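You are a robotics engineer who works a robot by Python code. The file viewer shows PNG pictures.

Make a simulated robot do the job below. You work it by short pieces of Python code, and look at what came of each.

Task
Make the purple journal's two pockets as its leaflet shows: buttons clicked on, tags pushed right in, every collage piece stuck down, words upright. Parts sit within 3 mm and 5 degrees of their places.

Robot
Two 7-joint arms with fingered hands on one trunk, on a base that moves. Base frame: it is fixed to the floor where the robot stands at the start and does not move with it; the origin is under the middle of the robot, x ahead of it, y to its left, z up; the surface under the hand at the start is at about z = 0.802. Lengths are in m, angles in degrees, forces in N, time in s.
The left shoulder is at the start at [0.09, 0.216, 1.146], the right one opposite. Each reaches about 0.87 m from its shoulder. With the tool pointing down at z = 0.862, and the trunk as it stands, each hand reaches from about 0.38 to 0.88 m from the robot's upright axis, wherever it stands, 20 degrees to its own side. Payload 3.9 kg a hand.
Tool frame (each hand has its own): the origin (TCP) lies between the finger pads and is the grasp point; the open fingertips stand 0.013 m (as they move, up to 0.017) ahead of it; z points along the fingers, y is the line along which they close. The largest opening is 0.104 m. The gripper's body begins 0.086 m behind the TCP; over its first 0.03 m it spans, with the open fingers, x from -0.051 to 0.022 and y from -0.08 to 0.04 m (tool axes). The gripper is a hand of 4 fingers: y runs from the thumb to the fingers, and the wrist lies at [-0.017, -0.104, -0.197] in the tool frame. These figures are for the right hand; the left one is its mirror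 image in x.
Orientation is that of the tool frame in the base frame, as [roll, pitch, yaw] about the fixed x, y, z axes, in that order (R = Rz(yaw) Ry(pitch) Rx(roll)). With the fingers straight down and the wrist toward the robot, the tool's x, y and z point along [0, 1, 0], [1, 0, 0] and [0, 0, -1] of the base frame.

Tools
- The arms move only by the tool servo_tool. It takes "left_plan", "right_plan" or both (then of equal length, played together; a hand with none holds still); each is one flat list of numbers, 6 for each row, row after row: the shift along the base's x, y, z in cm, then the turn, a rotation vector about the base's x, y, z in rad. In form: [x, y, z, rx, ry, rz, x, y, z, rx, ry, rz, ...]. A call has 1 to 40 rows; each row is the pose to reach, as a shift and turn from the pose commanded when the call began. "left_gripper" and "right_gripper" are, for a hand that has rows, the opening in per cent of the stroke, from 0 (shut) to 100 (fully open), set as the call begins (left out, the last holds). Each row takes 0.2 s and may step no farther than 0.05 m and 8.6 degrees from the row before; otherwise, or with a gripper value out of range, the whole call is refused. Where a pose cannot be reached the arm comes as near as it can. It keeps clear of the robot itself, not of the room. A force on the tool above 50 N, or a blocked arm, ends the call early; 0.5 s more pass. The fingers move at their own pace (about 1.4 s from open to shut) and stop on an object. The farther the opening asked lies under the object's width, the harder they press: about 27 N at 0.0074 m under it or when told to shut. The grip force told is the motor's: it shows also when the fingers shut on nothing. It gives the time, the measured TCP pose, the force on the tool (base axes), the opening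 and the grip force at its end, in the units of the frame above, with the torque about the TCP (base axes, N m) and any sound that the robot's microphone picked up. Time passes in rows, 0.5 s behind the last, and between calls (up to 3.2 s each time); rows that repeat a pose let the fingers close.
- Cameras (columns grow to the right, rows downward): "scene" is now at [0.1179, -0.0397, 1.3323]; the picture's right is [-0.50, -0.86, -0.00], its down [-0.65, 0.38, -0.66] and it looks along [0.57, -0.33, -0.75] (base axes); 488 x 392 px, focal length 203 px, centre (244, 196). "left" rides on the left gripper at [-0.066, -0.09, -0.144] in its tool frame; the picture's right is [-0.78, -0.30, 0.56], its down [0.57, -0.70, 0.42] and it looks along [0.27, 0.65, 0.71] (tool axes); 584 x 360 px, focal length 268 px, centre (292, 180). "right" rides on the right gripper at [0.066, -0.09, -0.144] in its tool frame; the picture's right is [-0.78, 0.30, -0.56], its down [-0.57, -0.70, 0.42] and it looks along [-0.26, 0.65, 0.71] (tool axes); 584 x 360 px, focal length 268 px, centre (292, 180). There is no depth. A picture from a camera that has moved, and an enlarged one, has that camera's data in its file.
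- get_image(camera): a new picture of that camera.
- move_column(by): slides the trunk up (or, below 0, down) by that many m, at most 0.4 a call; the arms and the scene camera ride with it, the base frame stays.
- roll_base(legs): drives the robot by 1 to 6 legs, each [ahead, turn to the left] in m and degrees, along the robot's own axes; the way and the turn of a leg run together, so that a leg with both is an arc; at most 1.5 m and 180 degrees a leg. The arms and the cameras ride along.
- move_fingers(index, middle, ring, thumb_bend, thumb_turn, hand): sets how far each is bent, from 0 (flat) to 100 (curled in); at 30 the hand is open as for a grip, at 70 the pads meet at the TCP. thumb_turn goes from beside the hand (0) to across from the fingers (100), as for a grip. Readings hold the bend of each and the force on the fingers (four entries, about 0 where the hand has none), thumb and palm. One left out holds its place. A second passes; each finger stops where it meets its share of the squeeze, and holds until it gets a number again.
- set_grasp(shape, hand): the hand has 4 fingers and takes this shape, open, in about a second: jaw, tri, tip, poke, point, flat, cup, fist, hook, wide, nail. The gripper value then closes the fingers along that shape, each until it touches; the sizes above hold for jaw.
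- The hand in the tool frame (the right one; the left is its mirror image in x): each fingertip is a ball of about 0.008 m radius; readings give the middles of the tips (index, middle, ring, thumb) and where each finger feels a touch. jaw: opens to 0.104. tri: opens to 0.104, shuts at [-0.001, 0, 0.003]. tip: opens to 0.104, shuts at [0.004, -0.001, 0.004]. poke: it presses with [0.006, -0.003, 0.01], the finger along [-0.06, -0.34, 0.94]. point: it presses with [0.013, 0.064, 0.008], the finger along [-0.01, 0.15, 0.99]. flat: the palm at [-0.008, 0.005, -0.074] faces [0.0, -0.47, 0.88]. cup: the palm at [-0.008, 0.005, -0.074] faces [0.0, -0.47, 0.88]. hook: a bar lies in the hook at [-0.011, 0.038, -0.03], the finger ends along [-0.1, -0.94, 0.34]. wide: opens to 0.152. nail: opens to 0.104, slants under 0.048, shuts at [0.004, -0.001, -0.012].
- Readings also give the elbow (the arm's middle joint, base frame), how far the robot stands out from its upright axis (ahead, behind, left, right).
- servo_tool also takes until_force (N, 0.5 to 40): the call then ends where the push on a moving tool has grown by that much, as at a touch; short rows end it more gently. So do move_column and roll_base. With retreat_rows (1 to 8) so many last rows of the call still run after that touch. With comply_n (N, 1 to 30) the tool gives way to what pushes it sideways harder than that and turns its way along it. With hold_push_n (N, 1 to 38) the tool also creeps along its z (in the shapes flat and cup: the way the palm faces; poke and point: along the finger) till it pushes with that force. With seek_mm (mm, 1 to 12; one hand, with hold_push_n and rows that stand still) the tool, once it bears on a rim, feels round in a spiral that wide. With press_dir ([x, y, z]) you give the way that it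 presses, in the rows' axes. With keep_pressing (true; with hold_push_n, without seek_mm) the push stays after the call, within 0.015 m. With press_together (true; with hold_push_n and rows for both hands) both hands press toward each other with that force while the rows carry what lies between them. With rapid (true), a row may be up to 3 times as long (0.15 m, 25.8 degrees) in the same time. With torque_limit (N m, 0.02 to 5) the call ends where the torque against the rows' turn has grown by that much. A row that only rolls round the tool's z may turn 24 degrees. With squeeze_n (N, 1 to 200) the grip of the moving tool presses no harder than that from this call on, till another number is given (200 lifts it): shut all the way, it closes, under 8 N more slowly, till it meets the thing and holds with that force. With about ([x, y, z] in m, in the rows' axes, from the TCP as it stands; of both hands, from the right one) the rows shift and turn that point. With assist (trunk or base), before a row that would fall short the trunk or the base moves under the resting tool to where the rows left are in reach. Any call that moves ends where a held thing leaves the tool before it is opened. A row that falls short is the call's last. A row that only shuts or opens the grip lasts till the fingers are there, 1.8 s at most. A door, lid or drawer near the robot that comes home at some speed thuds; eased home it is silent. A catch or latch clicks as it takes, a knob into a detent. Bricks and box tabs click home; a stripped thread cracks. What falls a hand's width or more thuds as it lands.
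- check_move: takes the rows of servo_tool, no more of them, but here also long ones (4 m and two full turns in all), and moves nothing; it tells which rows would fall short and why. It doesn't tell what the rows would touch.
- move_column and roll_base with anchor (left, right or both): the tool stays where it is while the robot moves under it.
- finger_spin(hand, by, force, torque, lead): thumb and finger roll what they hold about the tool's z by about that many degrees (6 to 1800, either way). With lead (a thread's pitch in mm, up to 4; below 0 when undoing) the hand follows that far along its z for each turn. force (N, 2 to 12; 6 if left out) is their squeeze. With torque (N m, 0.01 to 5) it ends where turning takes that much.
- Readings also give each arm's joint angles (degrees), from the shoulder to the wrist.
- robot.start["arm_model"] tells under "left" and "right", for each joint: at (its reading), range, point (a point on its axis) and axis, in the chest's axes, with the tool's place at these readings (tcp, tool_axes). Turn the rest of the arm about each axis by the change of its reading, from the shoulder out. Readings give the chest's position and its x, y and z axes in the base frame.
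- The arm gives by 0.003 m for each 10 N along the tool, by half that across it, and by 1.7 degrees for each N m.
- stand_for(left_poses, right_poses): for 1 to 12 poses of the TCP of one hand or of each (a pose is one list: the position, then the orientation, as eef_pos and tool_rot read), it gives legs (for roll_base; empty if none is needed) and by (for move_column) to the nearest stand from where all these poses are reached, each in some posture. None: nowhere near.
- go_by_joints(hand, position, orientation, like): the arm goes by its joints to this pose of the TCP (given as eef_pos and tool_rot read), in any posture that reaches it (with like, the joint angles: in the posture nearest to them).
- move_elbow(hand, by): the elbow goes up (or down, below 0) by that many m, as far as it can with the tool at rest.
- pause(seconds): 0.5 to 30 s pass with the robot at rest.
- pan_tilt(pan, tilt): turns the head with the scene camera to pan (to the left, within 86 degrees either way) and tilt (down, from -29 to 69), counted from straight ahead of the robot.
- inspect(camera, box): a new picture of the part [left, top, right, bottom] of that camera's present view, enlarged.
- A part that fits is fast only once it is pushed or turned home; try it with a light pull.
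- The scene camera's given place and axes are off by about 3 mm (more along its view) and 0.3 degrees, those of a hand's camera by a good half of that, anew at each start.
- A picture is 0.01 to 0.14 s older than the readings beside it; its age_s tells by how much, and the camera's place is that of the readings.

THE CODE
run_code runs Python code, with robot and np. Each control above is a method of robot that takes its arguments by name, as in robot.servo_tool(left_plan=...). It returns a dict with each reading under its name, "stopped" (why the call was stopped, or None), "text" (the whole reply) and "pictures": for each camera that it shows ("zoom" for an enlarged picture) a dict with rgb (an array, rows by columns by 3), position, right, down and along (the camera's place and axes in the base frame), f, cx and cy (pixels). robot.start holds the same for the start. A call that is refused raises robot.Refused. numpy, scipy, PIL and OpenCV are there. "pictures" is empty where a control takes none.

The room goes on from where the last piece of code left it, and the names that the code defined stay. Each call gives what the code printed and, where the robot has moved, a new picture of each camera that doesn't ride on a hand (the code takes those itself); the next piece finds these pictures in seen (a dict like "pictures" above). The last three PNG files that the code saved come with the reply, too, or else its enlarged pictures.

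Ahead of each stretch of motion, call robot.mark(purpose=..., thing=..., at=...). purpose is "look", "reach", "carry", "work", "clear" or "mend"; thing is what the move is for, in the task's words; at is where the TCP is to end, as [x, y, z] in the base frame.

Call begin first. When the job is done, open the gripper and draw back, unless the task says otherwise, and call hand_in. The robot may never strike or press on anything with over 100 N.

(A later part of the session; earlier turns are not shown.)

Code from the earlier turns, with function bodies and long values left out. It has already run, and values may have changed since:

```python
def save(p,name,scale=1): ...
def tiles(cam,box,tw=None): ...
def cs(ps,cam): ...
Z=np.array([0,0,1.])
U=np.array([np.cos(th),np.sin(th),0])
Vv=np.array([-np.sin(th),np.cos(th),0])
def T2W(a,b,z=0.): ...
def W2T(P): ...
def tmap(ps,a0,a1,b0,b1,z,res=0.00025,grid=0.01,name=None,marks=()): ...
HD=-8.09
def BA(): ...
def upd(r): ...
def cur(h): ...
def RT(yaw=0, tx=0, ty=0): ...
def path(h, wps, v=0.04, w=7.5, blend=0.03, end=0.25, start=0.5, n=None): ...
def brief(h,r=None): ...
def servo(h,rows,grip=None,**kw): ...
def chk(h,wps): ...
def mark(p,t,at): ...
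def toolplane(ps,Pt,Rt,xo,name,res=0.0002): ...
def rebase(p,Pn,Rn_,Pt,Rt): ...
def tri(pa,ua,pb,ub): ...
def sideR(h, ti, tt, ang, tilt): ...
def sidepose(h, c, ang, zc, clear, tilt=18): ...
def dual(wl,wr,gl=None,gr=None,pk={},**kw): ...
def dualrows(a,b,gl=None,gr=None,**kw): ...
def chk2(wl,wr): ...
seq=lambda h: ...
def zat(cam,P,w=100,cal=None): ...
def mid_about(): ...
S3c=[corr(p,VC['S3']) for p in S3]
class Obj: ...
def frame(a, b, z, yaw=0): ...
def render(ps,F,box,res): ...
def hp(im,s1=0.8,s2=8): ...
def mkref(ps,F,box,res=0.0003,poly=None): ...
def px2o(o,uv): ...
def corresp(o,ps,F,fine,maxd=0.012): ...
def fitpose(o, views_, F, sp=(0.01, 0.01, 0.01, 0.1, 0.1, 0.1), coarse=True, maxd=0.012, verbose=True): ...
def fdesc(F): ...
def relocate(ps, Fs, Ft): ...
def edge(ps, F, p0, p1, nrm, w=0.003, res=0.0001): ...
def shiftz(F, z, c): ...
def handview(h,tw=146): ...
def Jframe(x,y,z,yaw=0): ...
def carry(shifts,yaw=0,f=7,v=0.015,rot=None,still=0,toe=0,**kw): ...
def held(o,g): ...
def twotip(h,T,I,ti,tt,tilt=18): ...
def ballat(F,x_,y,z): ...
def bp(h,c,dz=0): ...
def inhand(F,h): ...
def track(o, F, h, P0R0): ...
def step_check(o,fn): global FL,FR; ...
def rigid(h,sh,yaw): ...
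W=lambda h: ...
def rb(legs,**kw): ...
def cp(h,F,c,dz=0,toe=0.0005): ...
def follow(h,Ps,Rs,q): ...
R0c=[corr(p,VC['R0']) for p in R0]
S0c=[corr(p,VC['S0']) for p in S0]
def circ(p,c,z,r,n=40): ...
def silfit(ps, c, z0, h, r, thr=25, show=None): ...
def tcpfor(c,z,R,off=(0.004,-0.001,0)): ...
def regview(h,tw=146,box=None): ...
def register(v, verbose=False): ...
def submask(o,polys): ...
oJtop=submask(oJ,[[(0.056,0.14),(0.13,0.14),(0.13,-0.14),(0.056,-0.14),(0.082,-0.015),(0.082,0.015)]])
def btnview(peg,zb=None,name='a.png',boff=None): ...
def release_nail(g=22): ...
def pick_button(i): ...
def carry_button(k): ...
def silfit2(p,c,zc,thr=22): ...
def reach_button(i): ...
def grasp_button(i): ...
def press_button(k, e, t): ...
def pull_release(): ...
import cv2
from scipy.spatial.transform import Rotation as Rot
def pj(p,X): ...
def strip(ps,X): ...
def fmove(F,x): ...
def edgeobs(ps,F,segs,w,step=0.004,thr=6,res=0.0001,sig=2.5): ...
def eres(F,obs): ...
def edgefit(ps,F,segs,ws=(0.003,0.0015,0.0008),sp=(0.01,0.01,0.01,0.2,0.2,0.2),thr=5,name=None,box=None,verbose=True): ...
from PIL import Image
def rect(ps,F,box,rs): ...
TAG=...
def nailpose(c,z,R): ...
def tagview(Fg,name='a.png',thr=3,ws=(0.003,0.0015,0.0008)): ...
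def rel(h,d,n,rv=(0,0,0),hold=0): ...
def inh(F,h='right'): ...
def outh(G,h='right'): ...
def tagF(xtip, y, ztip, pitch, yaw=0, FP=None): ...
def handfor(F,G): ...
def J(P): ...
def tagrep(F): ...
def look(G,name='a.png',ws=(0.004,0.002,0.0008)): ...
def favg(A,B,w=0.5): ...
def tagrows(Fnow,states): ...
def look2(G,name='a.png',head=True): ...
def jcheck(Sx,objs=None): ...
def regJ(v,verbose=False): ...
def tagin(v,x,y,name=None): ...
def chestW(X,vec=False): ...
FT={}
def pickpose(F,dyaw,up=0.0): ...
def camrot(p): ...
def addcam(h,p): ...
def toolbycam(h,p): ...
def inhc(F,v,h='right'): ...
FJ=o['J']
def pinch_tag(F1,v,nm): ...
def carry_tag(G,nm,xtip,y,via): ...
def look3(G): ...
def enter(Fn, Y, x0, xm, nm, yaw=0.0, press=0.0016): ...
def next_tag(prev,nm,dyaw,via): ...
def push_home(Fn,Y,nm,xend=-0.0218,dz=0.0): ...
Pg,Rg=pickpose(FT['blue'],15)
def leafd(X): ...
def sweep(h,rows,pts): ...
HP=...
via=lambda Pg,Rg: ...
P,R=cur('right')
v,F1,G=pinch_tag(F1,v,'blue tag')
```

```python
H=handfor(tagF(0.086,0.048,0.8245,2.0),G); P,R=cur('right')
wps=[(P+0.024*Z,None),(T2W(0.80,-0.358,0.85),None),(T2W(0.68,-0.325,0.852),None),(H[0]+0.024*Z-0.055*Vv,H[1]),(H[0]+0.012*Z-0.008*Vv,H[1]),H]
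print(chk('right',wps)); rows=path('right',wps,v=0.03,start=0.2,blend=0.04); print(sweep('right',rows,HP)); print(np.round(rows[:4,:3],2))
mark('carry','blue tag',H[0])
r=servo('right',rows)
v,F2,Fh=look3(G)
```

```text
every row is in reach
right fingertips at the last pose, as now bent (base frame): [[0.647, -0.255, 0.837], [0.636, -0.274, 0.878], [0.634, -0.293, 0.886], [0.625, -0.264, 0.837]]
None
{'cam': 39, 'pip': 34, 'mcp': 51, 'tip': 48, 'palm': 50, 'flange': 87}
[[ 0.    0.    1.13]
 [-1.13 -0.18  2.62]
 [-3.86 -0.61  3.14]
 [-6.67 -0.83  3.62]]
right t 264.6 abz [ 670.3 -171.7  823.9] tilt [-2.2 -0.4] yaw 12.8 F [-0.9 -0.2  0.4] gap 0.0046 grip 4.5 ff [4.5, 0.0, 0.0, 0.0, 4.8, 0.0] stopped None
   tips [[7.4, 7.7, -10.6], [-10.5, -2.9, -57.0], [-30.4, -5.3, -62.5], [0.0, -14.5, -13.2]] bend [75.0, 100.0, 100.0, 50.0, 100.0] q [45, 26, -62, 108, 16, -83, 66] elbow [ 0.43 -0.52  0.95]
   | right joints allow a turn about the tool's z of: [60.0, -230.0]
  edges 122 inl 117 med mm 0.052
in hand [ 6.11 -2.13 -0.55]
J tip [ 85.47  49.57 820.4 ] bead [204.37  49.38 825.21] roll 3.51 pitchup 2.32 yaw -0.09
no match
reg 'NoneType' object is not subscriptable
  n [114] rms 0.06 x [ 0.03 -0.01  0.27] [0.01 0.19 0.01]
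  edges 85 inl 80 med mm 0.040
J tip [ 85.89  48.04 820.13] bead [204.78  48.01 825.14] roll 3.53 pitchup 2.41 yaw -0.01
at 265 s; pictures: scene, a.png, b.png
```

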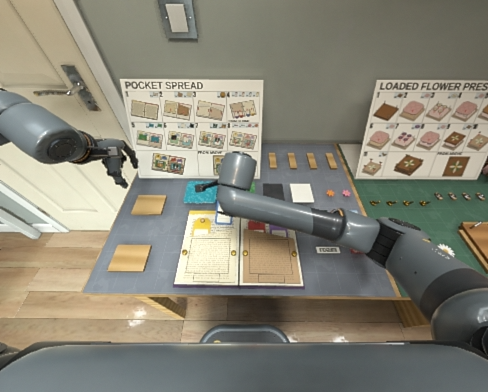

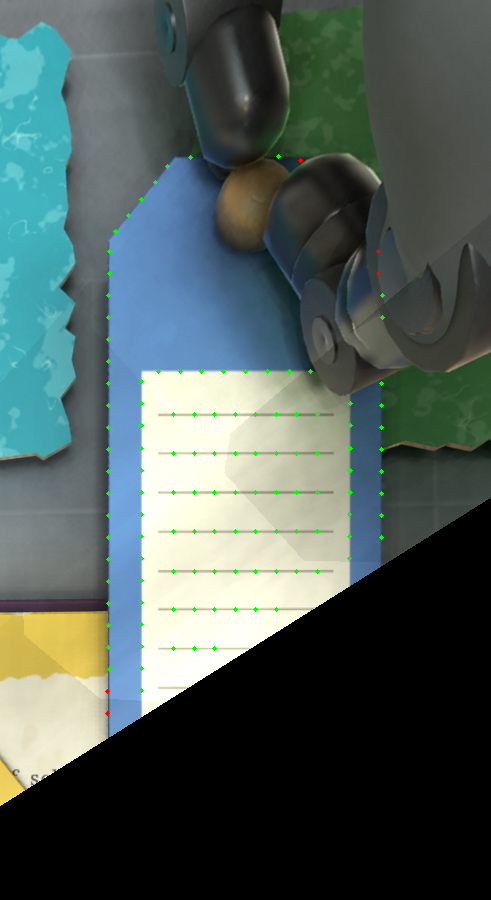

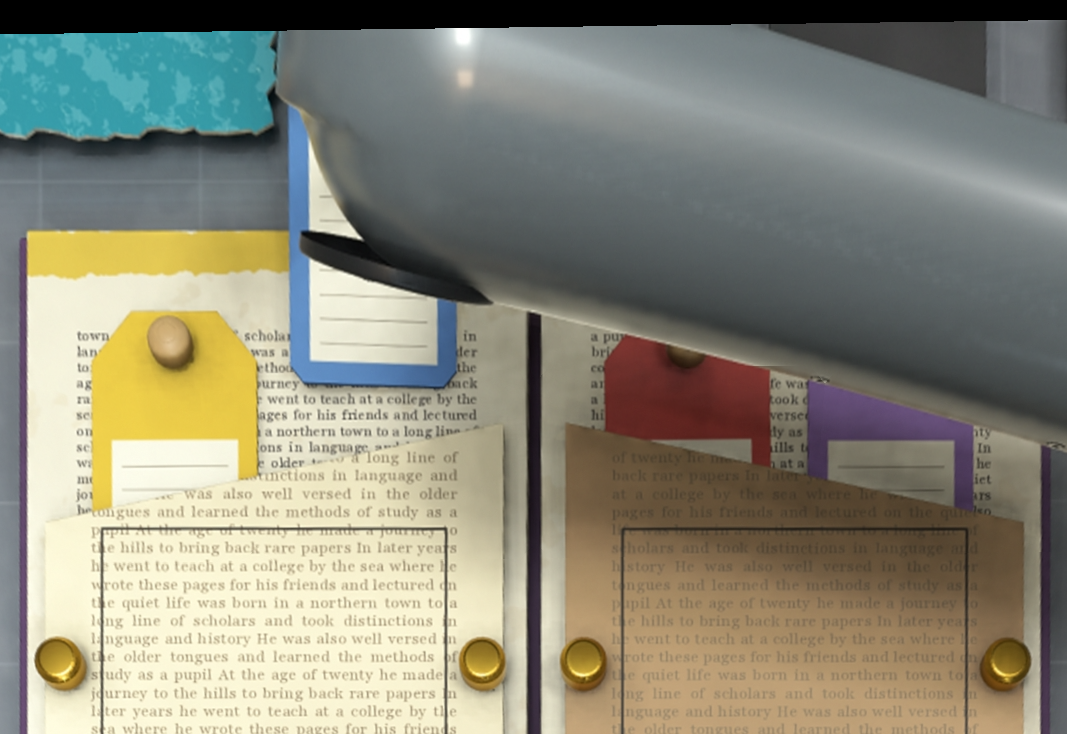

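```python
Fn=(Fh[0]+0.0001*Z,Fh[1]); G=inh(Fn); Y=0.048; xm=0.070; z=0.8166
states=[(0.083,Y,0.8185,2.3,0),(0.080,Y,z,2.3,0),(0.076,Y,z,2.3,0),(xm+0.001,Y,z,2.3,0),(xm-0.004,Y,z,2.1,0),(xm-0.009,Y,z+0.0002,1.8,0),(xm-0.014,Y,z+0.0004,1.4,0),(xm-0.019,Y,z+0.0006,1.1,0),(xm-0.024,Y,z+0.0008,0.8,0),(xm-0.029,Y,z+0.001,0.5,0)]
mark('work','blue tag',handfor(tagF(-0.021,Y,0.8178,0),G)[0])
r=servo('right',tagrows(Fn,states),until_force=2.5)
v=handview('right'); F=edgefit(v,outh(G),TAG,thr=3,ws=(0.005,0.003,0.0015,0.0008)); print('in hand',np.round(inhc(F,v)[0]*1000,2)); addcam('right',v[0]); tagrep(F)
Sx=regJ(cs(tiles('scene',[170,195,310,270],47),'scene'),True)
Image.fromarray(rect(Sx,(FJ[0]+np.array([0,0,0.003]),FJ[1]),(-0.02,0.2,-0.16,0.16),0.0003)).save('b.png')
v2=regJ(v,True); F2=edgefit(v2,F,TAG,thr=3,name='a.png',box=(-0.125,0.04,-0.045,0.045)); tagrep(F2)
```

```text
right t 267.0 abz [ 626.1 -170.7  820.2] tilt [-0.3 -3.6] yaw 12.6 F [1.2 0.1 0. ] gap 0.0045 grip 5.1 ff [4.6, 0.0, 0.0, 0.0, 4.4, 0.0] stopped None
   tips [[7.4, 7.7, -10.6], [-10.5, -2.9, -57.0], [-30.4, -5.3, -62.5], [0.0, -14.5, -13.2]] bend [75.0, 100.0, 100.0, 50.0, 100.0] q [44, 26, -66, 114, 15, -91, 68] elbow [ 0.43 -0.52  0.94]
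   | right joints allow a turn about the tool's z of: [40.0, -240.0]
  edges 124 inl 121 med mm 0.066
in hand [ 6.25 -2.29 -0.29]
J tip [ 40.87  48.96 820.6 ] bead [159.85  47.3  820.06] roll -0.63 pitchup -0.26 yaw -0.80
  n [30] rms 0.068 x [-0.09  0.03 -0.09] [ 0.12  0.03 -0.04]
  n [30] rms 0.042 x [-1.67 -0.76  1.89] [-0.02 -0.01 -0.08]
  edges 124 inl 121 med mm 0.066
J tip [ 42.47  49.78 818.73] bead [161.46  48.28 818.17] roll -0.62 pitchup -0.27 yaw -0.72
at 267 s; pictures: scene, b.png, a.png
```

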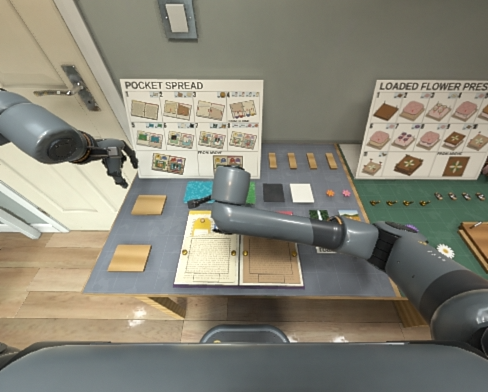

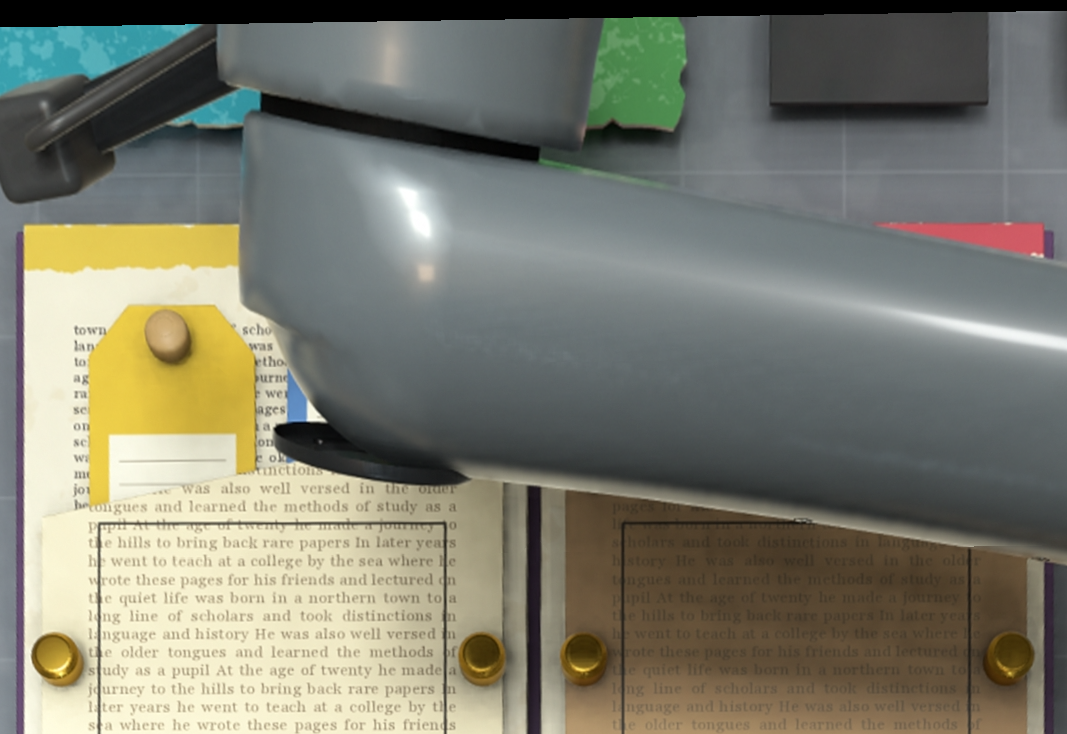

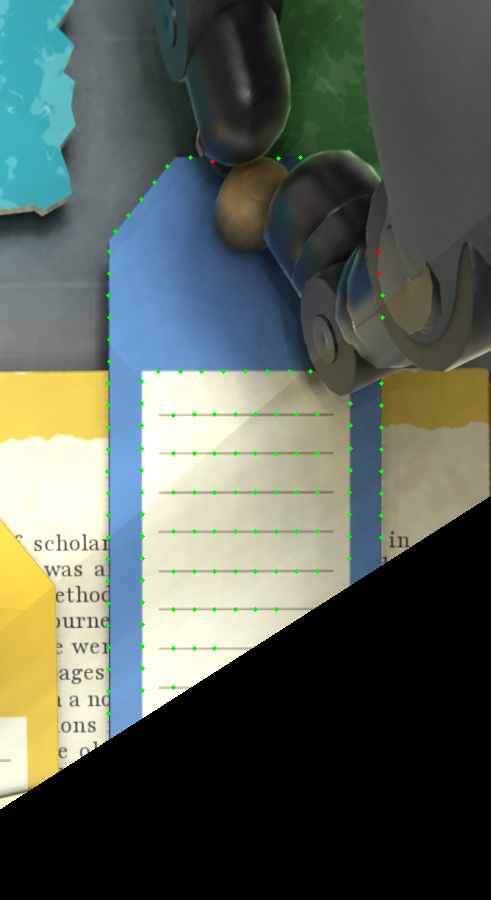

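```python
Fq=(F2[0],Rot.from_euler('z',F2[1].as_euler('xyz')[2])*Rot.from_euler('y',-0.3,degrees=True))
v2,F=push_home(Fq,0.048,'blue tag',xend=-0.0222,dz=0.0012)
```

```text
right t 270.6 abz [ 564.4 -170.   818.8] tilt [-0.3 -3.5] yaw 13.0 F [ 1.4 -0.3  1.1] gap 0.0045 grip 5.2 ff [6.2, 0.0, 0.0, 0.1, 5.0, 0.0] stopped stopped in row 15 (right hand): the force on the tool changed by as much as was asked; the commanded pose now lies on the row's line, as far along as the tool got
   tips [[8.1, 7.7, -11.9], [-10.5, -2.9, -57.0], [-29.7, -5.3, -63.1], [2.2, -14.9, -13.0]] bend [75.0, 100.0, 100.0, 50.0, 100.0] q [39, 26, -70, 123, 9, -97, 72] elbow [ 0.41 -0.53  0.92]
   | right joints allow a turn about the tool's z of: [30.0, -260.0]
   | stopped in row 15 (right hand): the force on the tool changed by as much as was asked; the commanded pose now lies on the row's line, as far along as the tool got
  n [37] rms 0.049 x [-1.72  1.49  2.08] [-0.01 -0.05 -0.01]
  edges 27 inl 25 med mm 0.070
J tip [-20.68  50.79 817.8 ] bead [ 98.31  49.09 817.8 ] roll -0.00 pitchup -0.00 yaw -0.81
at 271 s; pictures: scene, a.png
```

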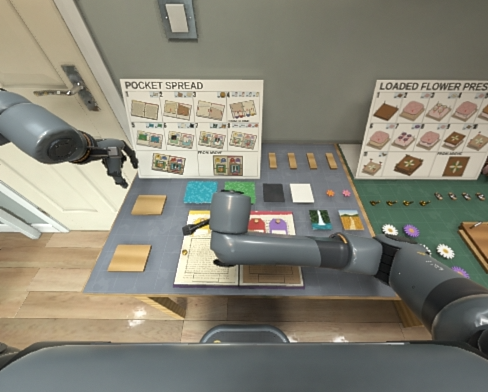

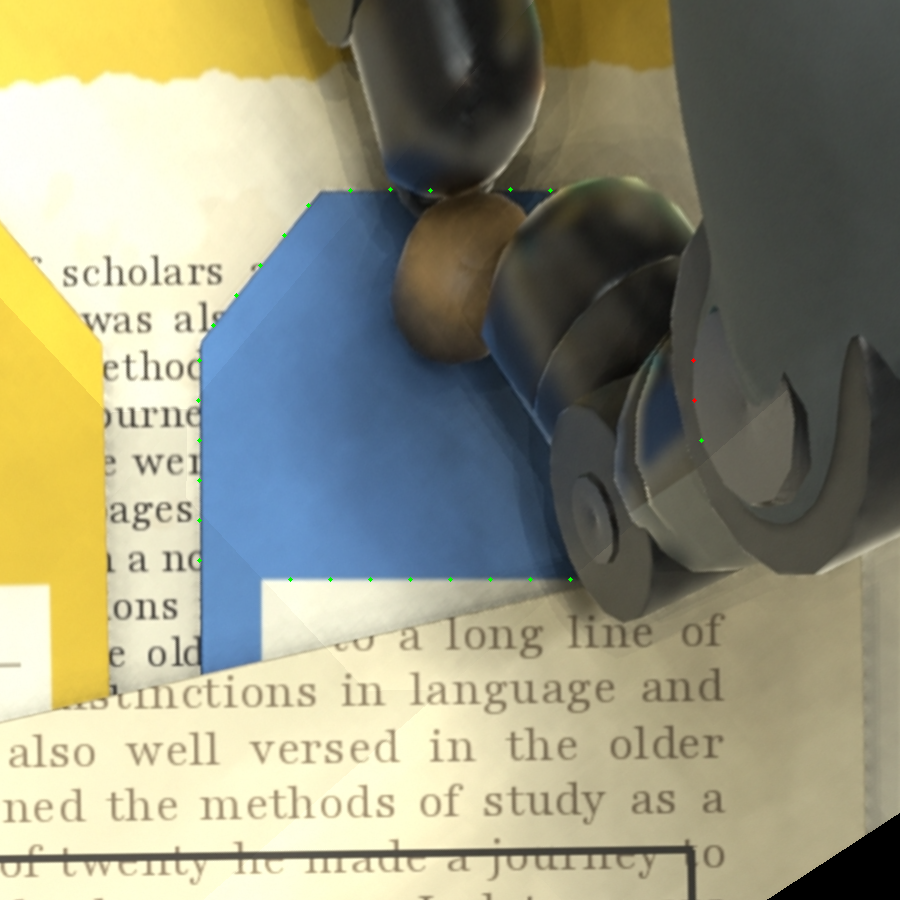

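```python
G=inh(F)
states=[(-0.0190,0.0500,0.8178,0.0,-0.5),(-0.0185,0.0478,0.8178,0,0.2),(-0.0195,0.0474,0.8178,0,0.3),(-0.0213,0.0475,0.8178,0,0.25)]
r=servo('right',tagrows(F,states))
v=handview('right'); v2=regJ(v,True); F=tagin(v2,0.098,0.048,'a.png'); tagin(v2,0.098,0.108)
```

```text
right t 271.6 abz [ 564.7 -171.9  818.3] tilt [-0.3 -3.4] yaw 14.4 F [ 2.  -0.2  1.6] gap 0.0046 grip 5.3 ff [6.0, 0.1, 0.0, 0.0, 4.1, 0.0] stopped None
   tips [[7.9, 6.6, -12.2], [-10.5, -2.9, -57.0], [-29.7, -5.3, -63.1], [0.9, -15.0, -13.2]] bend [75.0, 100.0, 100.0, 50.0, 100.0] q [39, 27, -70, 123, 10, -96, 71] elbow [ 0.41 -0.53  0.93]
   | right joints allow a turn about the tool's z of: [30.0, -260.0]
  n [45] rms 0.065 x [-1.44 -0.29 -0.33] [-0.04 -0.02 -0.02]
  edges 27 inl 26 med mm 0.067
J tip [-20.84  46.63 817.8 ] bead [ 98.16  47.13 817.79] roll 0.00 pitchup -0.00 yaw 0.24
  edges 37 inl 35 med mm 0.071
J tip [-20.71 108.45 817.79] bead [ 98.29 108.85 817.79] roll -0.00 pitchup -0.00 yaw 0.19
at 272 s; pictures: scene, a.png
```

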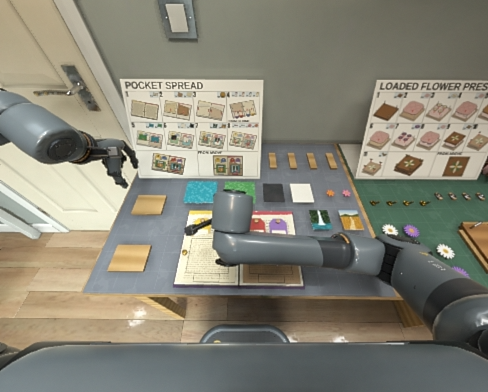

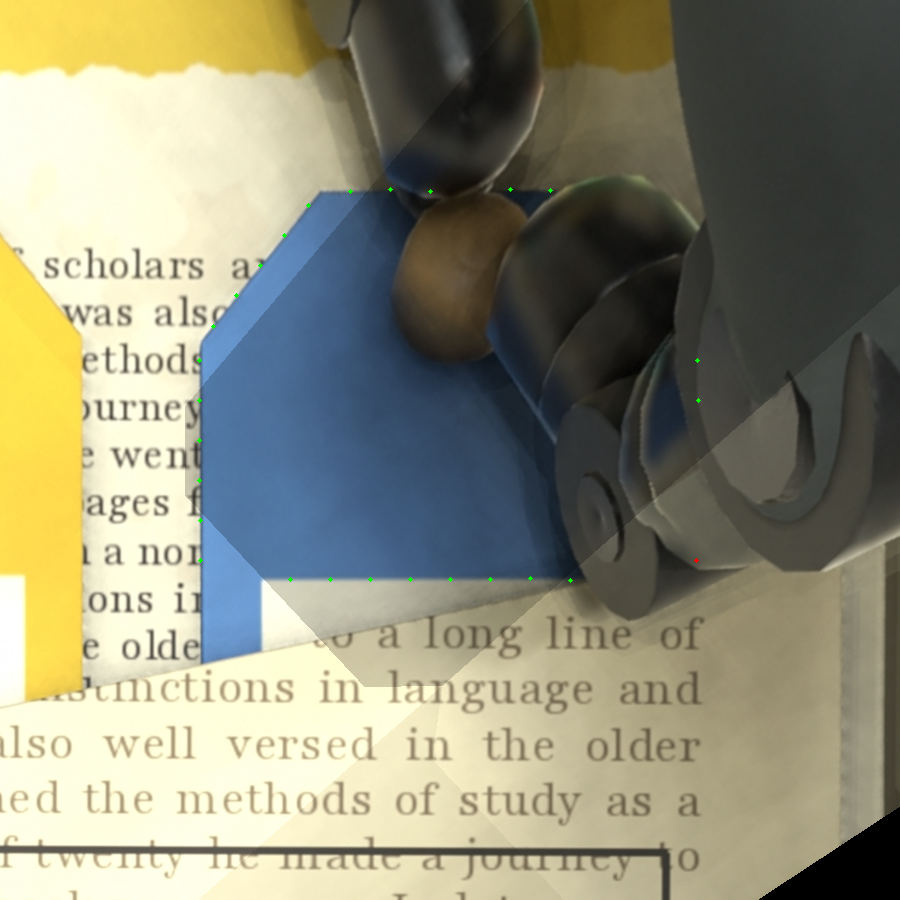

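```python
mark('clear','blue tag',cur('right')[0]+0.03*Z)
servo('right',rel('right',0.001*Z,1,hold=1),grip=20)
P,R=cur('right')
mark('reach','green paper',T2W(0.665,-0.21,0.815))
wps=[(P+0.03*Z,None),(T2W(0.635,-0.21,0.865),RT(0))]
servo('right',path('right',wps,v=0.04))
r=upd(robot.set_grasp(shape='tri',hand='right')); brief('right')
v=handview('right'); addcam('right',v[0]); Vg=v
save(robot.get_image(camera='right')['pictures']['right'],'a.png',2)
tmap(v,0.60,0.76,-0.30,-0.01,0.8135,res=0.00025,grid=0.01,name='b.png')
```

```text
right t 272.5 abz [ 563.5 -172.1  819.8] tilt [-0.2 -3.4] yaw 14.5 F [ 0.2 -0.5 -0.3] gap 0.0163 grip 0.0 ff [0.1, 0.0, 0.1, 0.0, 0.0, 0.0] stopped None
   tips [[7.7, 12.4, -11.7], [-10.8, -3.0, -54.3], [-29.9, -6.0, -60.9], [1.1, -19.1, -12.6]] bend [73.0, 98.0, 100.0, 50.0, 100.0] q [39, 27, -70, 123, 10, -96, 71] elbow [ 0.41 -0.53  0.93]
   | right joints allow a turn about the tool's z of: [30.0, -260.0]
right t 273.7 abz [ 634.8 -209.   864. ] tilt [0.4 0. ] yaw -0.2 F [ 0.3  0.3 -0.5] gap 0.0203 grip 0.0 ff [0.0, 0.1, 0.1, 0.1, 0.0, 0.0] stopped None
   tips [[8.2, 17.7, -11.9], [-10.7, -4.2, -46.8], [-29.9, -7.7, -54.2], [0.3, -19.0, -12.2]] bend [72.0, 93.0, 95.0, 50.0, 100.0] q [41, 27, -57, 119, 15, -101, 74] elbow [ 0.42 -0.53  0.94]
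   | right joints allow a turn about the tool's z of: [20.0, -250.0]
right t 274.6 abz [ 634.9 -208.9  863.9] tilt [0.2 0. ] yaw -0.1 F [-0.7 -0.1 -0.8] gap 0.09 grip 0.1 ff [0.0, 0.1, 0.1, 0.0, 0.0, 0.0] stopped None
   tips [[11.9, 56.9, 3.7], [-10.5, 53.2, 4.1], [-29.9, -7.7, -54.2], [0.2, -57.5, 2.5]] bend [32.0, 35.0, 95.0, 37.0, 98.0] q [41, 27, -57, 119, 15, -101, 74] elbow [ 0.42 -0.53  0.94]
at 275 s; pictures: scene, a.png, b.png
```

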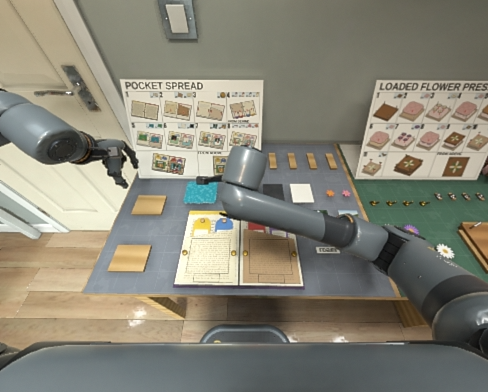

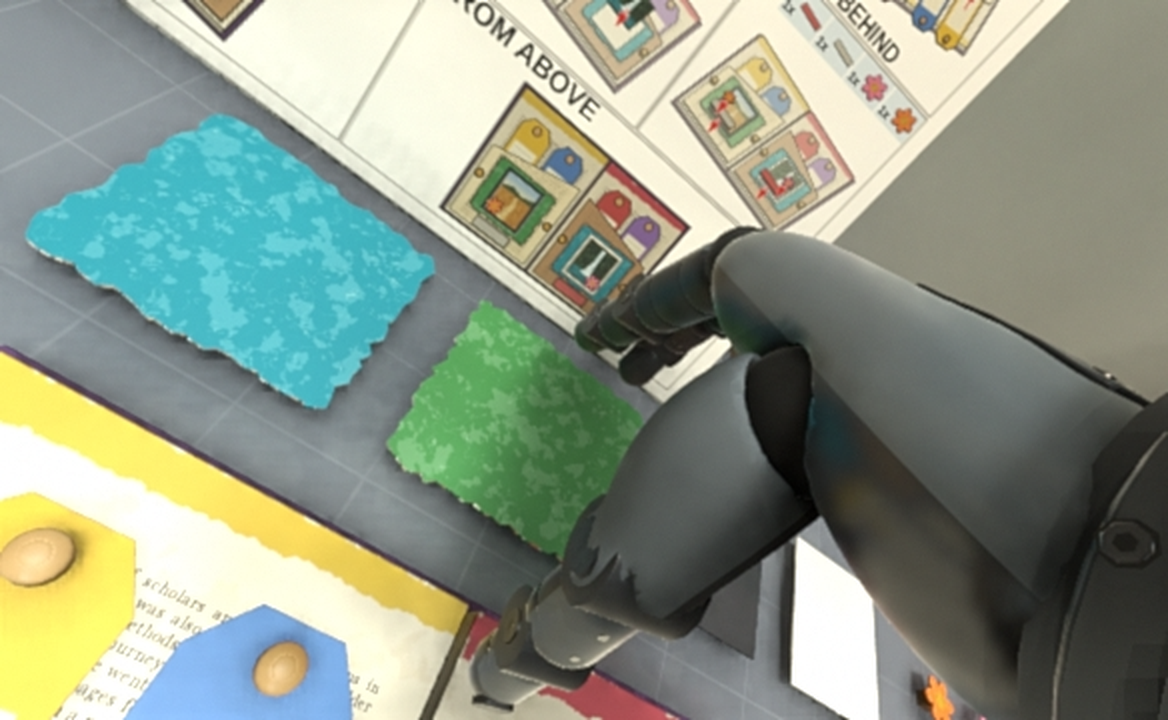

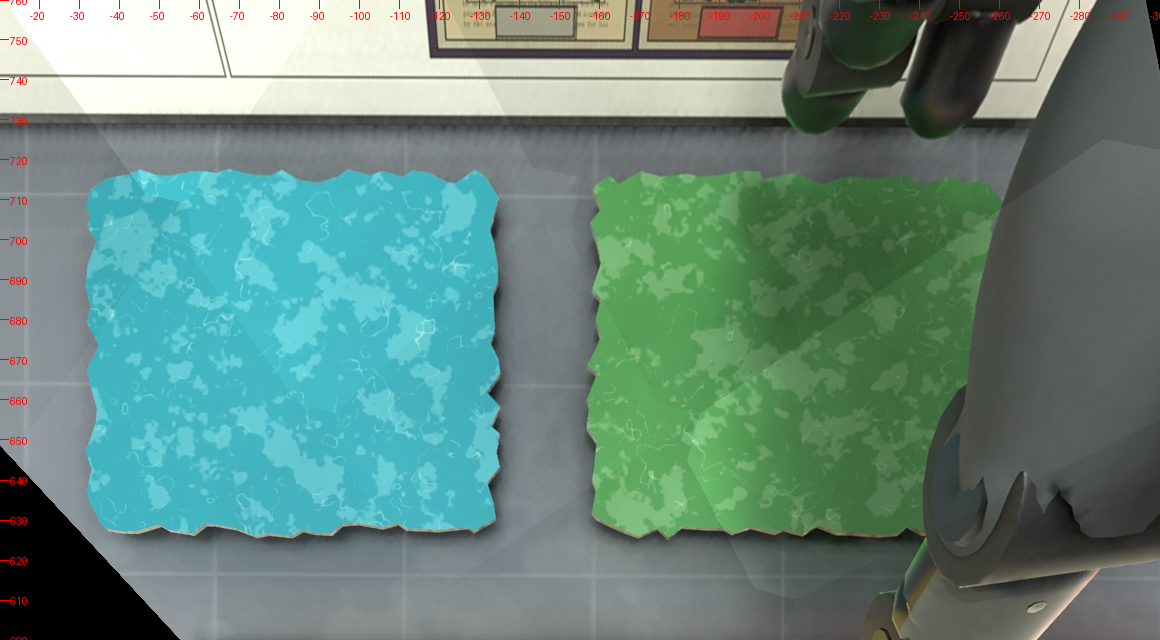

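```python
Vg2=regJ(Vg,True)
Sl=cs(tiles('scene',[120,76,268,184],37),'scene'); Sx=cs(tiles('scene',[170,200,310,294],47),'scene')
Fx=fitpose(oJtop,[Sx],FJ,sp=(0.003,0.003,0.002,0.003,0.003,0.005)); Sl=relocate(Sl,Fx,FJ)
def leafF(a0,ang=30):
    Rt=Rot.from_euler('z',HD,degrees=True) if abs(HD)>1 else Rot.from_euler('z',HD)
    return (T2W(a0,-0.07,0.802),Rt*Rot.from_euler('y',-(90-ang),degrees=True))
box=(0,0.20,-0.22,0.1)
for a0 in (0.736,0.740,0.744):
    A=rect(Vg2,leafF(a0),box,0.0003); B=rect(Sl,leafF(a0),box,0.0003)
    out=[]
    for (r0,r1,c0,c1) in [(400,620,100,420),(130,330,100,420),(400,620,450,700)]:
        a_=A[r0:r1,c0:c1].mean(2).astype(np.float32); b_=B[r0:r1,c0:c1].mean(2).astype(np.float32)
        out.append(np.round(np.array(cv2.phaseCorrelate(a_-a_.mean(),b_-b_.mean())[0])*0.3,1))
    print(a0,out)
Image.fromarray(np.vstack([rect(Vg2,leafF(0.74),box,0.0003),rect(Sl,leafF(0.74),box,0.0003)])).save('a.png')
Image.fromarray(rect(Vg2,leafF(0.74),(0.0,0.1,-0.17,-0.04),0.0001)).save('b.png')
```

```text
n [34] rms 0.047 x [-1.61  1.38  0.32] [-0.04  0.01 -0.19]
  n [59] rms 0.046 x [ 0.08  0.03 -0.18] [-0.02 -0.06 -0.  ]
0.736 [array([0.2, 0.3]), array([-16.6,  13.9]), array([0.2, 0.6])]
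0.74 [array([-0.3,  0.5]), array([ 0.1, 26.9]), array([-0.1,  1. ])]
0.744 [array([-0.6,  0.9]), array([2.1, 5.6]), array([-0.1,  0.5])]
at 275 s; pictures: a.png, b.png
```

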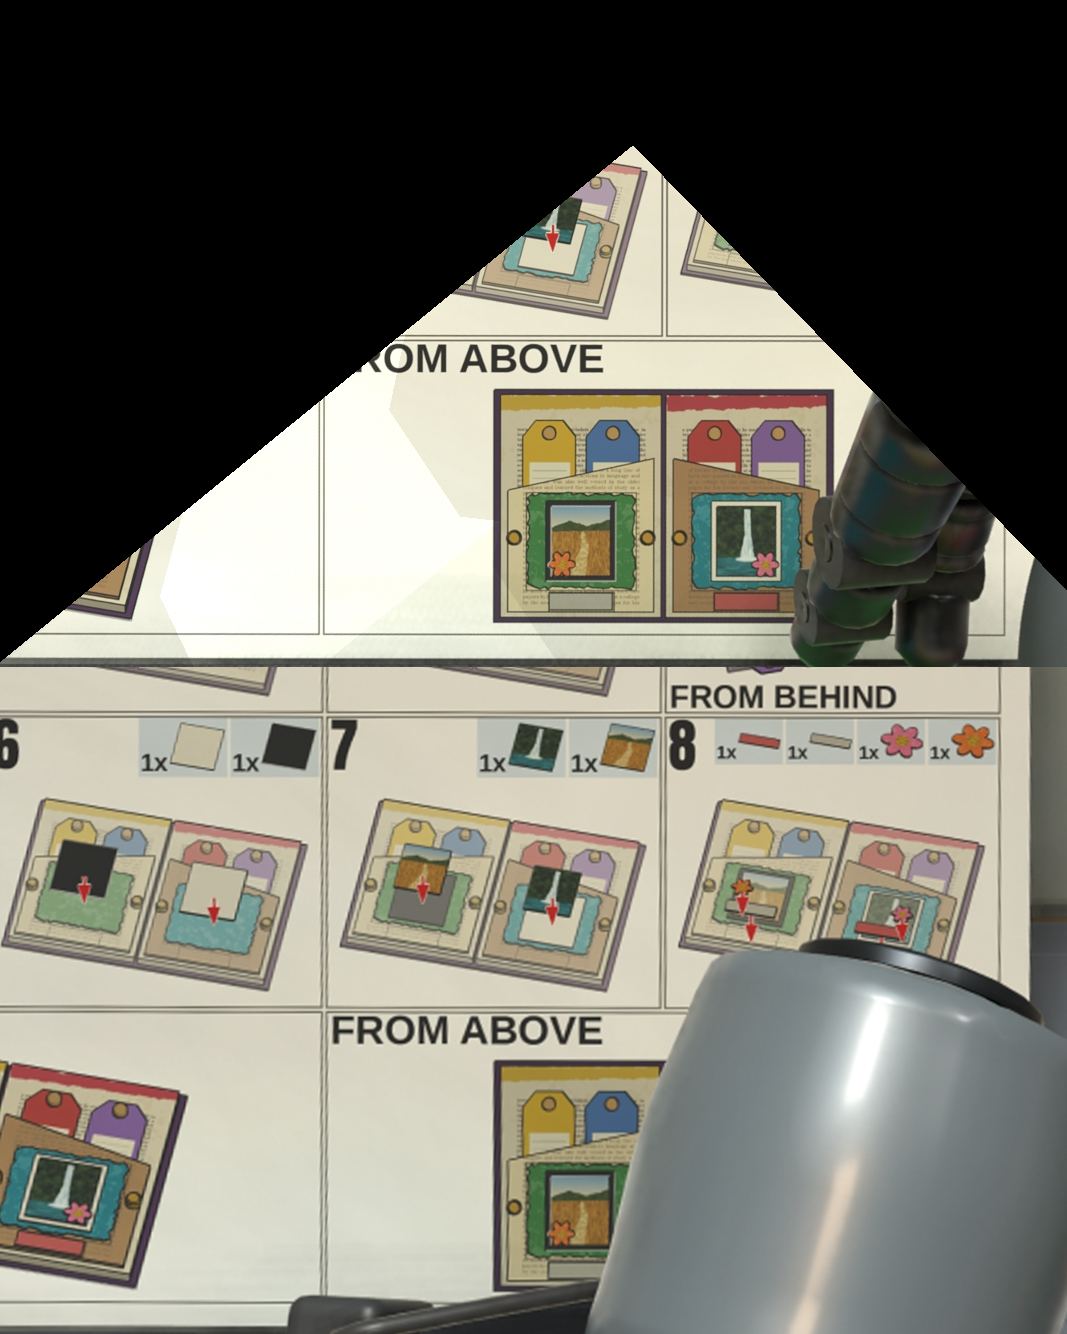

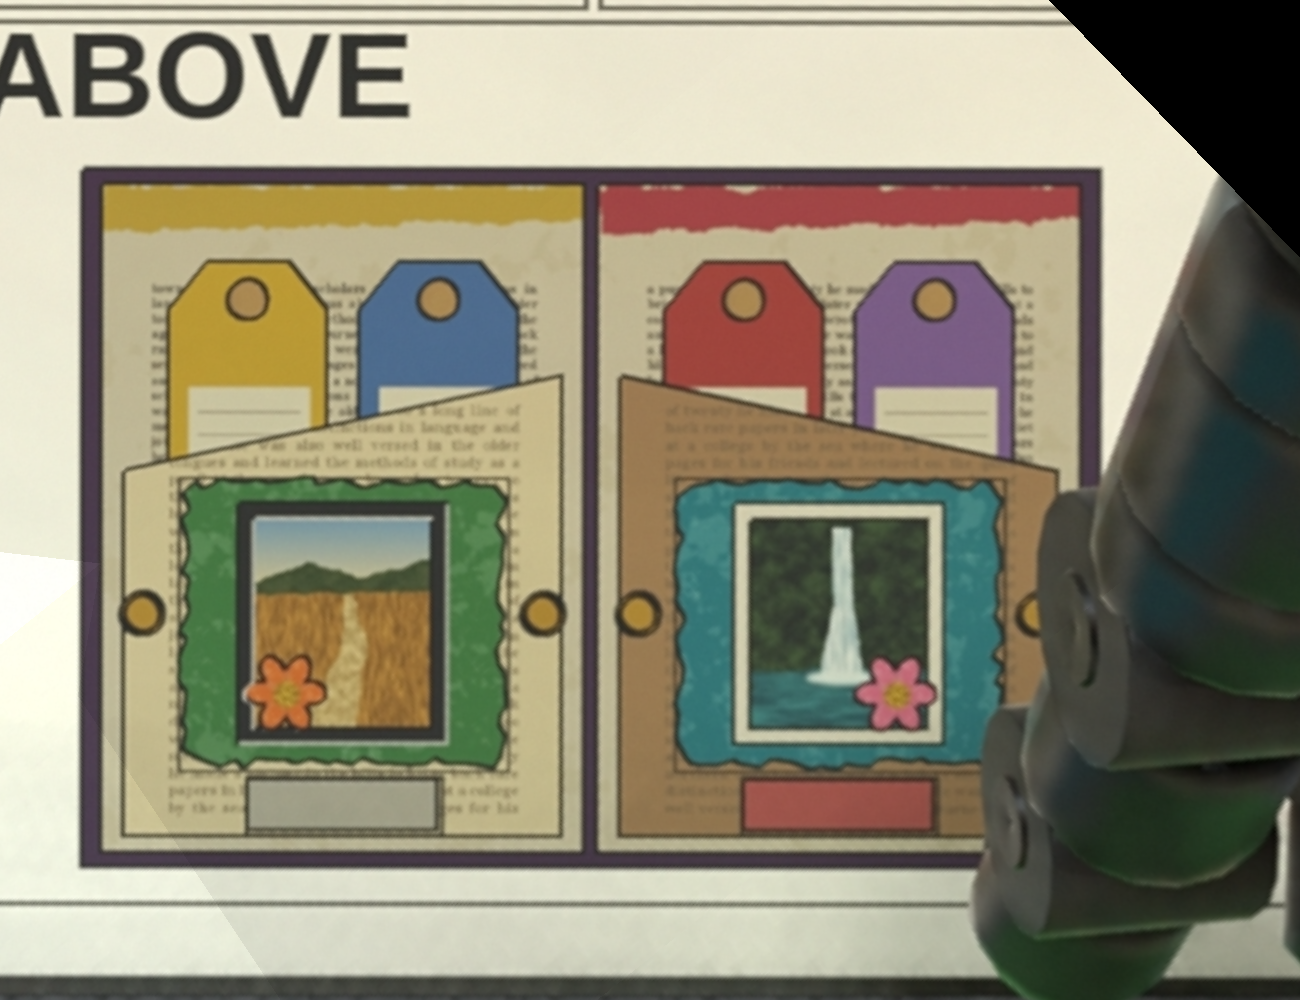

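```python
def envelope(ps,F,test,box=(-0.056,0.056,-0.062,0.062),rs=0.0002):
    im=rect(ps,F,box,rs); m=test(cv2.cvtColor(im,cv2.COLOR_RGB2HSV).astype(int)).astype(np.uint8)
    m=cv2.morphologyEx(m,cv2.MORPH_OPEN,np.ones((3,3),np.uint8)); n,lab=cv2.connectedComponents(m); m=lab==lab[m.shape[0]//2,m.shape[1]//2-60]
    r=np.where(m.any(1))[0]; c=np.where(m.any(0))[0]
    e=np.array([box[1]-r[0]*rs,box[1]-(r[-1]+1)*rs,box[3]-c[0]*rs,box[3]-(c[-1]+1)*rs])*1000
    print('top,bot,left,right',np.round(e,1),'centre',np.round([(e[0]+e[1])/2,(e[2]+e[3])/2],2),'size',np.round([e[0]-e[1],e[2]-e[3]],1))
    return im,m,e
isteal=lambda h:(h[...,0]>80)&(h[...,0]<105)&(h[...,1]>70)&(h[...,2]>90)
isgreen=lambda h:(h[...,0]>40)&(h[...,0]<80)&(h[...,1]>50)&(h[...,2]>55)
Ft_=frame(0.6732,-0.0852,0.814,0); Fg_=frame(0.6732,-0.2105,0.814,0)
it,mt,et=envelope(Vg2,Ft_,isteal); ig,mg,eg=envelope(Vg2,Fg_,isgreen)
for nm,S in (('S3c',S3c),('S0c',S0c),('R0c',R0c)):
    try:
        print(nm); i1,_,_=envelope(S,frame(0.670,-0.085,0.814),isteal); i2,_,_=envelope(S,frame(0.670,-0.21,0.814),isgreen)
        if nm=='S3c': keep=np.hstack([i1,i2])
    except Exception as e: print(e)
Image.fromarray(np.vstack([np.hstack([it,ig]),keep])).save('a.png')
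```

```text
top,bot,left,right [ 45.2 -46.2  52.8 -50.8] centre [-0.5  1. ] size [ 91.4 103.6]
top,bot,left,right [ 45.  -46.6  53.2 -50.2] centre [-0.8  1.5] size [ 91.6 103.4]
S3c
top,bot,left,right [ 48.4 -43.2  52.8 -51.4] centre [2.6 0.7] size [ 91.6 104.2]
top,bot,left,right [ 48.4 -44.2  52.8 -51.2] centre [2.1 0.8] size [ 92.6 104. ]
S0c
top,bot,left,right [ 48.6 -43.6  52.6 -51.4] centre [2.5 0.6] size [ 92.2 104. ]
top,bot,left,right [ 48.4 -44.6  53.2 -51.2] centre [1.9 1. ] size [ 93.  104.4]
R0c
top,bot,left,right [ 48.2 -43.4  45.6 -51. ] centre [ 2.4 -2.7] size [91.6 96.6]
top,bot,left,right [ 48.  -44.   52.8 -51. ] centre [2.  0.9] size [ 92.  103.8]
at 275 s; pictures: a.png
```

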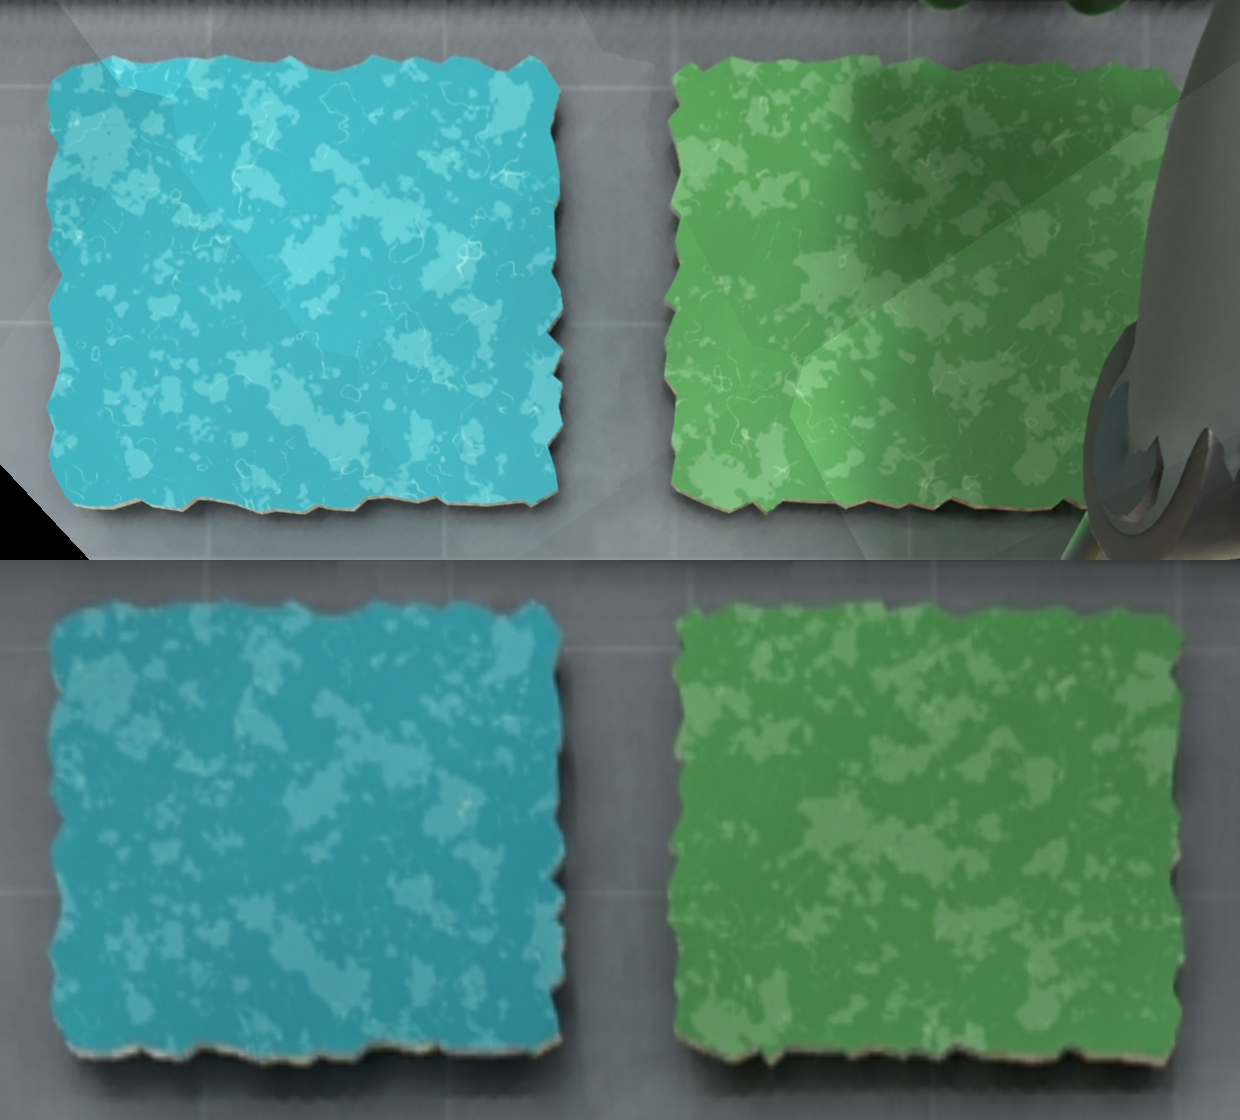

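```python
Fteal=frame(0.6727,-0.0842,0.814,0); Fgreen=frame(0.6724,-0.2091,0.814,0)
oT=mkref(Vg2,Fteal,(-0.044,0.044,-0.05,0.05),res=0.0002,poly=[(-0.042,-0.048),(0.042,-0.048),(0.042,0.048),(-0.042,0.048)])
oG=mkref(Vg2,Fgreen,(-0.044,0.044,-0.05,0.05),res=0.0002,poly=[(-0.042,-0.03),(-0.01,-0.034),(0.0,-0.04),(0.042,-0.044),(0.042,0.048),(-0.042,0.048)])
print(len(oT.pts),len(oG.pts))
Pg=T2W(0.6714,-0.2091,0.817)
mark('reach','green paper',Pg)
r=servo('right',path('right',[(Pg+0.035*Z-0.004*U,RT(0)),(Pg+0.016*Z,RT(0))],v=0.025),grip=96)
def seepiece(o,F,name='a.png',sp=(0.01,0.01,0.01,0.1,0.1,0.1),box=(-0.09,0.09,-0.08,0.08)):
    v=handview('right'); addcam('right',v[0]); Fx=fitpose(o,[v],F,sp=sp)
    G=inhc(Fx,v); e=(Rot.from_matrix([[0,1,0],[1,0,0],[0,0,-1]]).inv()*G[1]).as_euler('xyz',degrees=True)
    print('piece',np.round(fdesc(Fx),2),'in tool',np.round(G[0]*1000,2),'rot',np.round(e,2))
    if name: Image.fromarray(rect(v,Fx,box,(box[1]-box[0])/900)).save(name)
    return v,Fx,G
v,Fx,G=seepiece(oG,Fgreen)
save(robot.get_image(camera='right')['pictures']['right'],'b.png',2)
```

```text
Traceback (most recent call last):
  File "code128", line 2, in <module>
    oT=mkref(Vg2,Fteal,(-0.044,0.044,-0.05,0.05),res=0.0002,poly=[(-0.042,-0.048),(0.042,-0.048),(0.042,0.048),(-0.042,0.048)])
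  File "code44", line 19, in mkref
    for q in poly: cv2.fillPoly(m,[np.round(np.array([[(box[3]-y)/res,(box[1]-x)/res] for x,y in q])).astype(np.int32)],255)
                                                                                          ^^^
TypeError: cannot unpack non-iterable float object
at 275 s; pictures: none, as the robot has not moved
```

```python
oT=mkref(Vg2,Fteal,(-0.05,0.05,-0.056,0.056),res=0.0002,poly=[[(-0.042,-0.048),(0.042,-0.048),(0.042,0.048),(-0.042,0.048)]])
oG=mkref(Vg2,Fgreen,(-0.05,0.05,-0.056,0.056),res=0.0002,poly=[[(-0.042,-0.03),(-0.01,-0.034),(0.0,-0.04),(0.042,-0.044),(0.042,0.048),(-0.042,0.048)]])
print(len(oT.pts),len(oG.pts))
Pg=T2W(0.6714,-0.2091,0.817)
mark('reach','green paper',Pg)
r=servo('right',path('right',[(Pg+0.035*Z-0.004*U,RT(0)),(Pg+0.016*Z,RT(0))],v=0.025),grip=96)
def seepiece(o,F,name='a.png',sp=(0.01,0.01,0.01,0.1,0.1,0.1),box=(-0.09,0.09,-0.08,0.08)):
    v=handview('right'); addcam('right',v[0]); Fx=fitpose(o,[v],F,sp=sp)
    G=inhc(Fx,v); e=(Rot.from_matrix([[0,1,0],[1,0,0],[0,0,-1]]).inv()*G[1]).as_euler('xyz',degrees=True)
    print('piece',np.round(fdesc(Fx),2),'in tool',np.round(G[0]*1000,2),'rot',np.round(e,2))
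    if name: Image.fromarray(rect(v,Fx,box,(box[1]-box[0])/900)).save(name)
    return v,Fx,G
v,Fx,G=seepiece(oG,Fgreen)
save(robot.get_image(camera='right')['pictures']['right'],'b.png',2)
```

```text
770 630
right t 276.1 abz [ 671.1 -209.2  832.6] tilt [ 0.  -0.1] yaw -0.0 F [-0.1  0.8 -0.5] gap 0.0995 grip 0.1 ff [0.0, 0.1, 0.0, 0.0, 0.0, 0.0] stopped None
   tips [[11.9, 56.9, 3.7], [-10.8, 58.0, 3.9], [-29.9, -7.7, -54.2], [0.2, -57.5, 2.5]] bend [32.0, 31.0, 95.0, 31.0, 98.0] q [41, 26, -58, 110, 14, -93, 72] elbow [ 0.42 -0.53  0.94]
   | right joints allow a turn about the tool's z of: [90.0, -240.0]
  n [464] rms 0.026 x [-2.31  1.03  0.95] [-0.09  0.01 -0.09]
piece [ 670.09 -208.07  814.95   -0.09    0.01   -0.09] in tool [ 1.03  0.61 18.21] rot [ 0.07  0.15 -0.05]
at 276 s; pictures: scene, a.png, b.png
```

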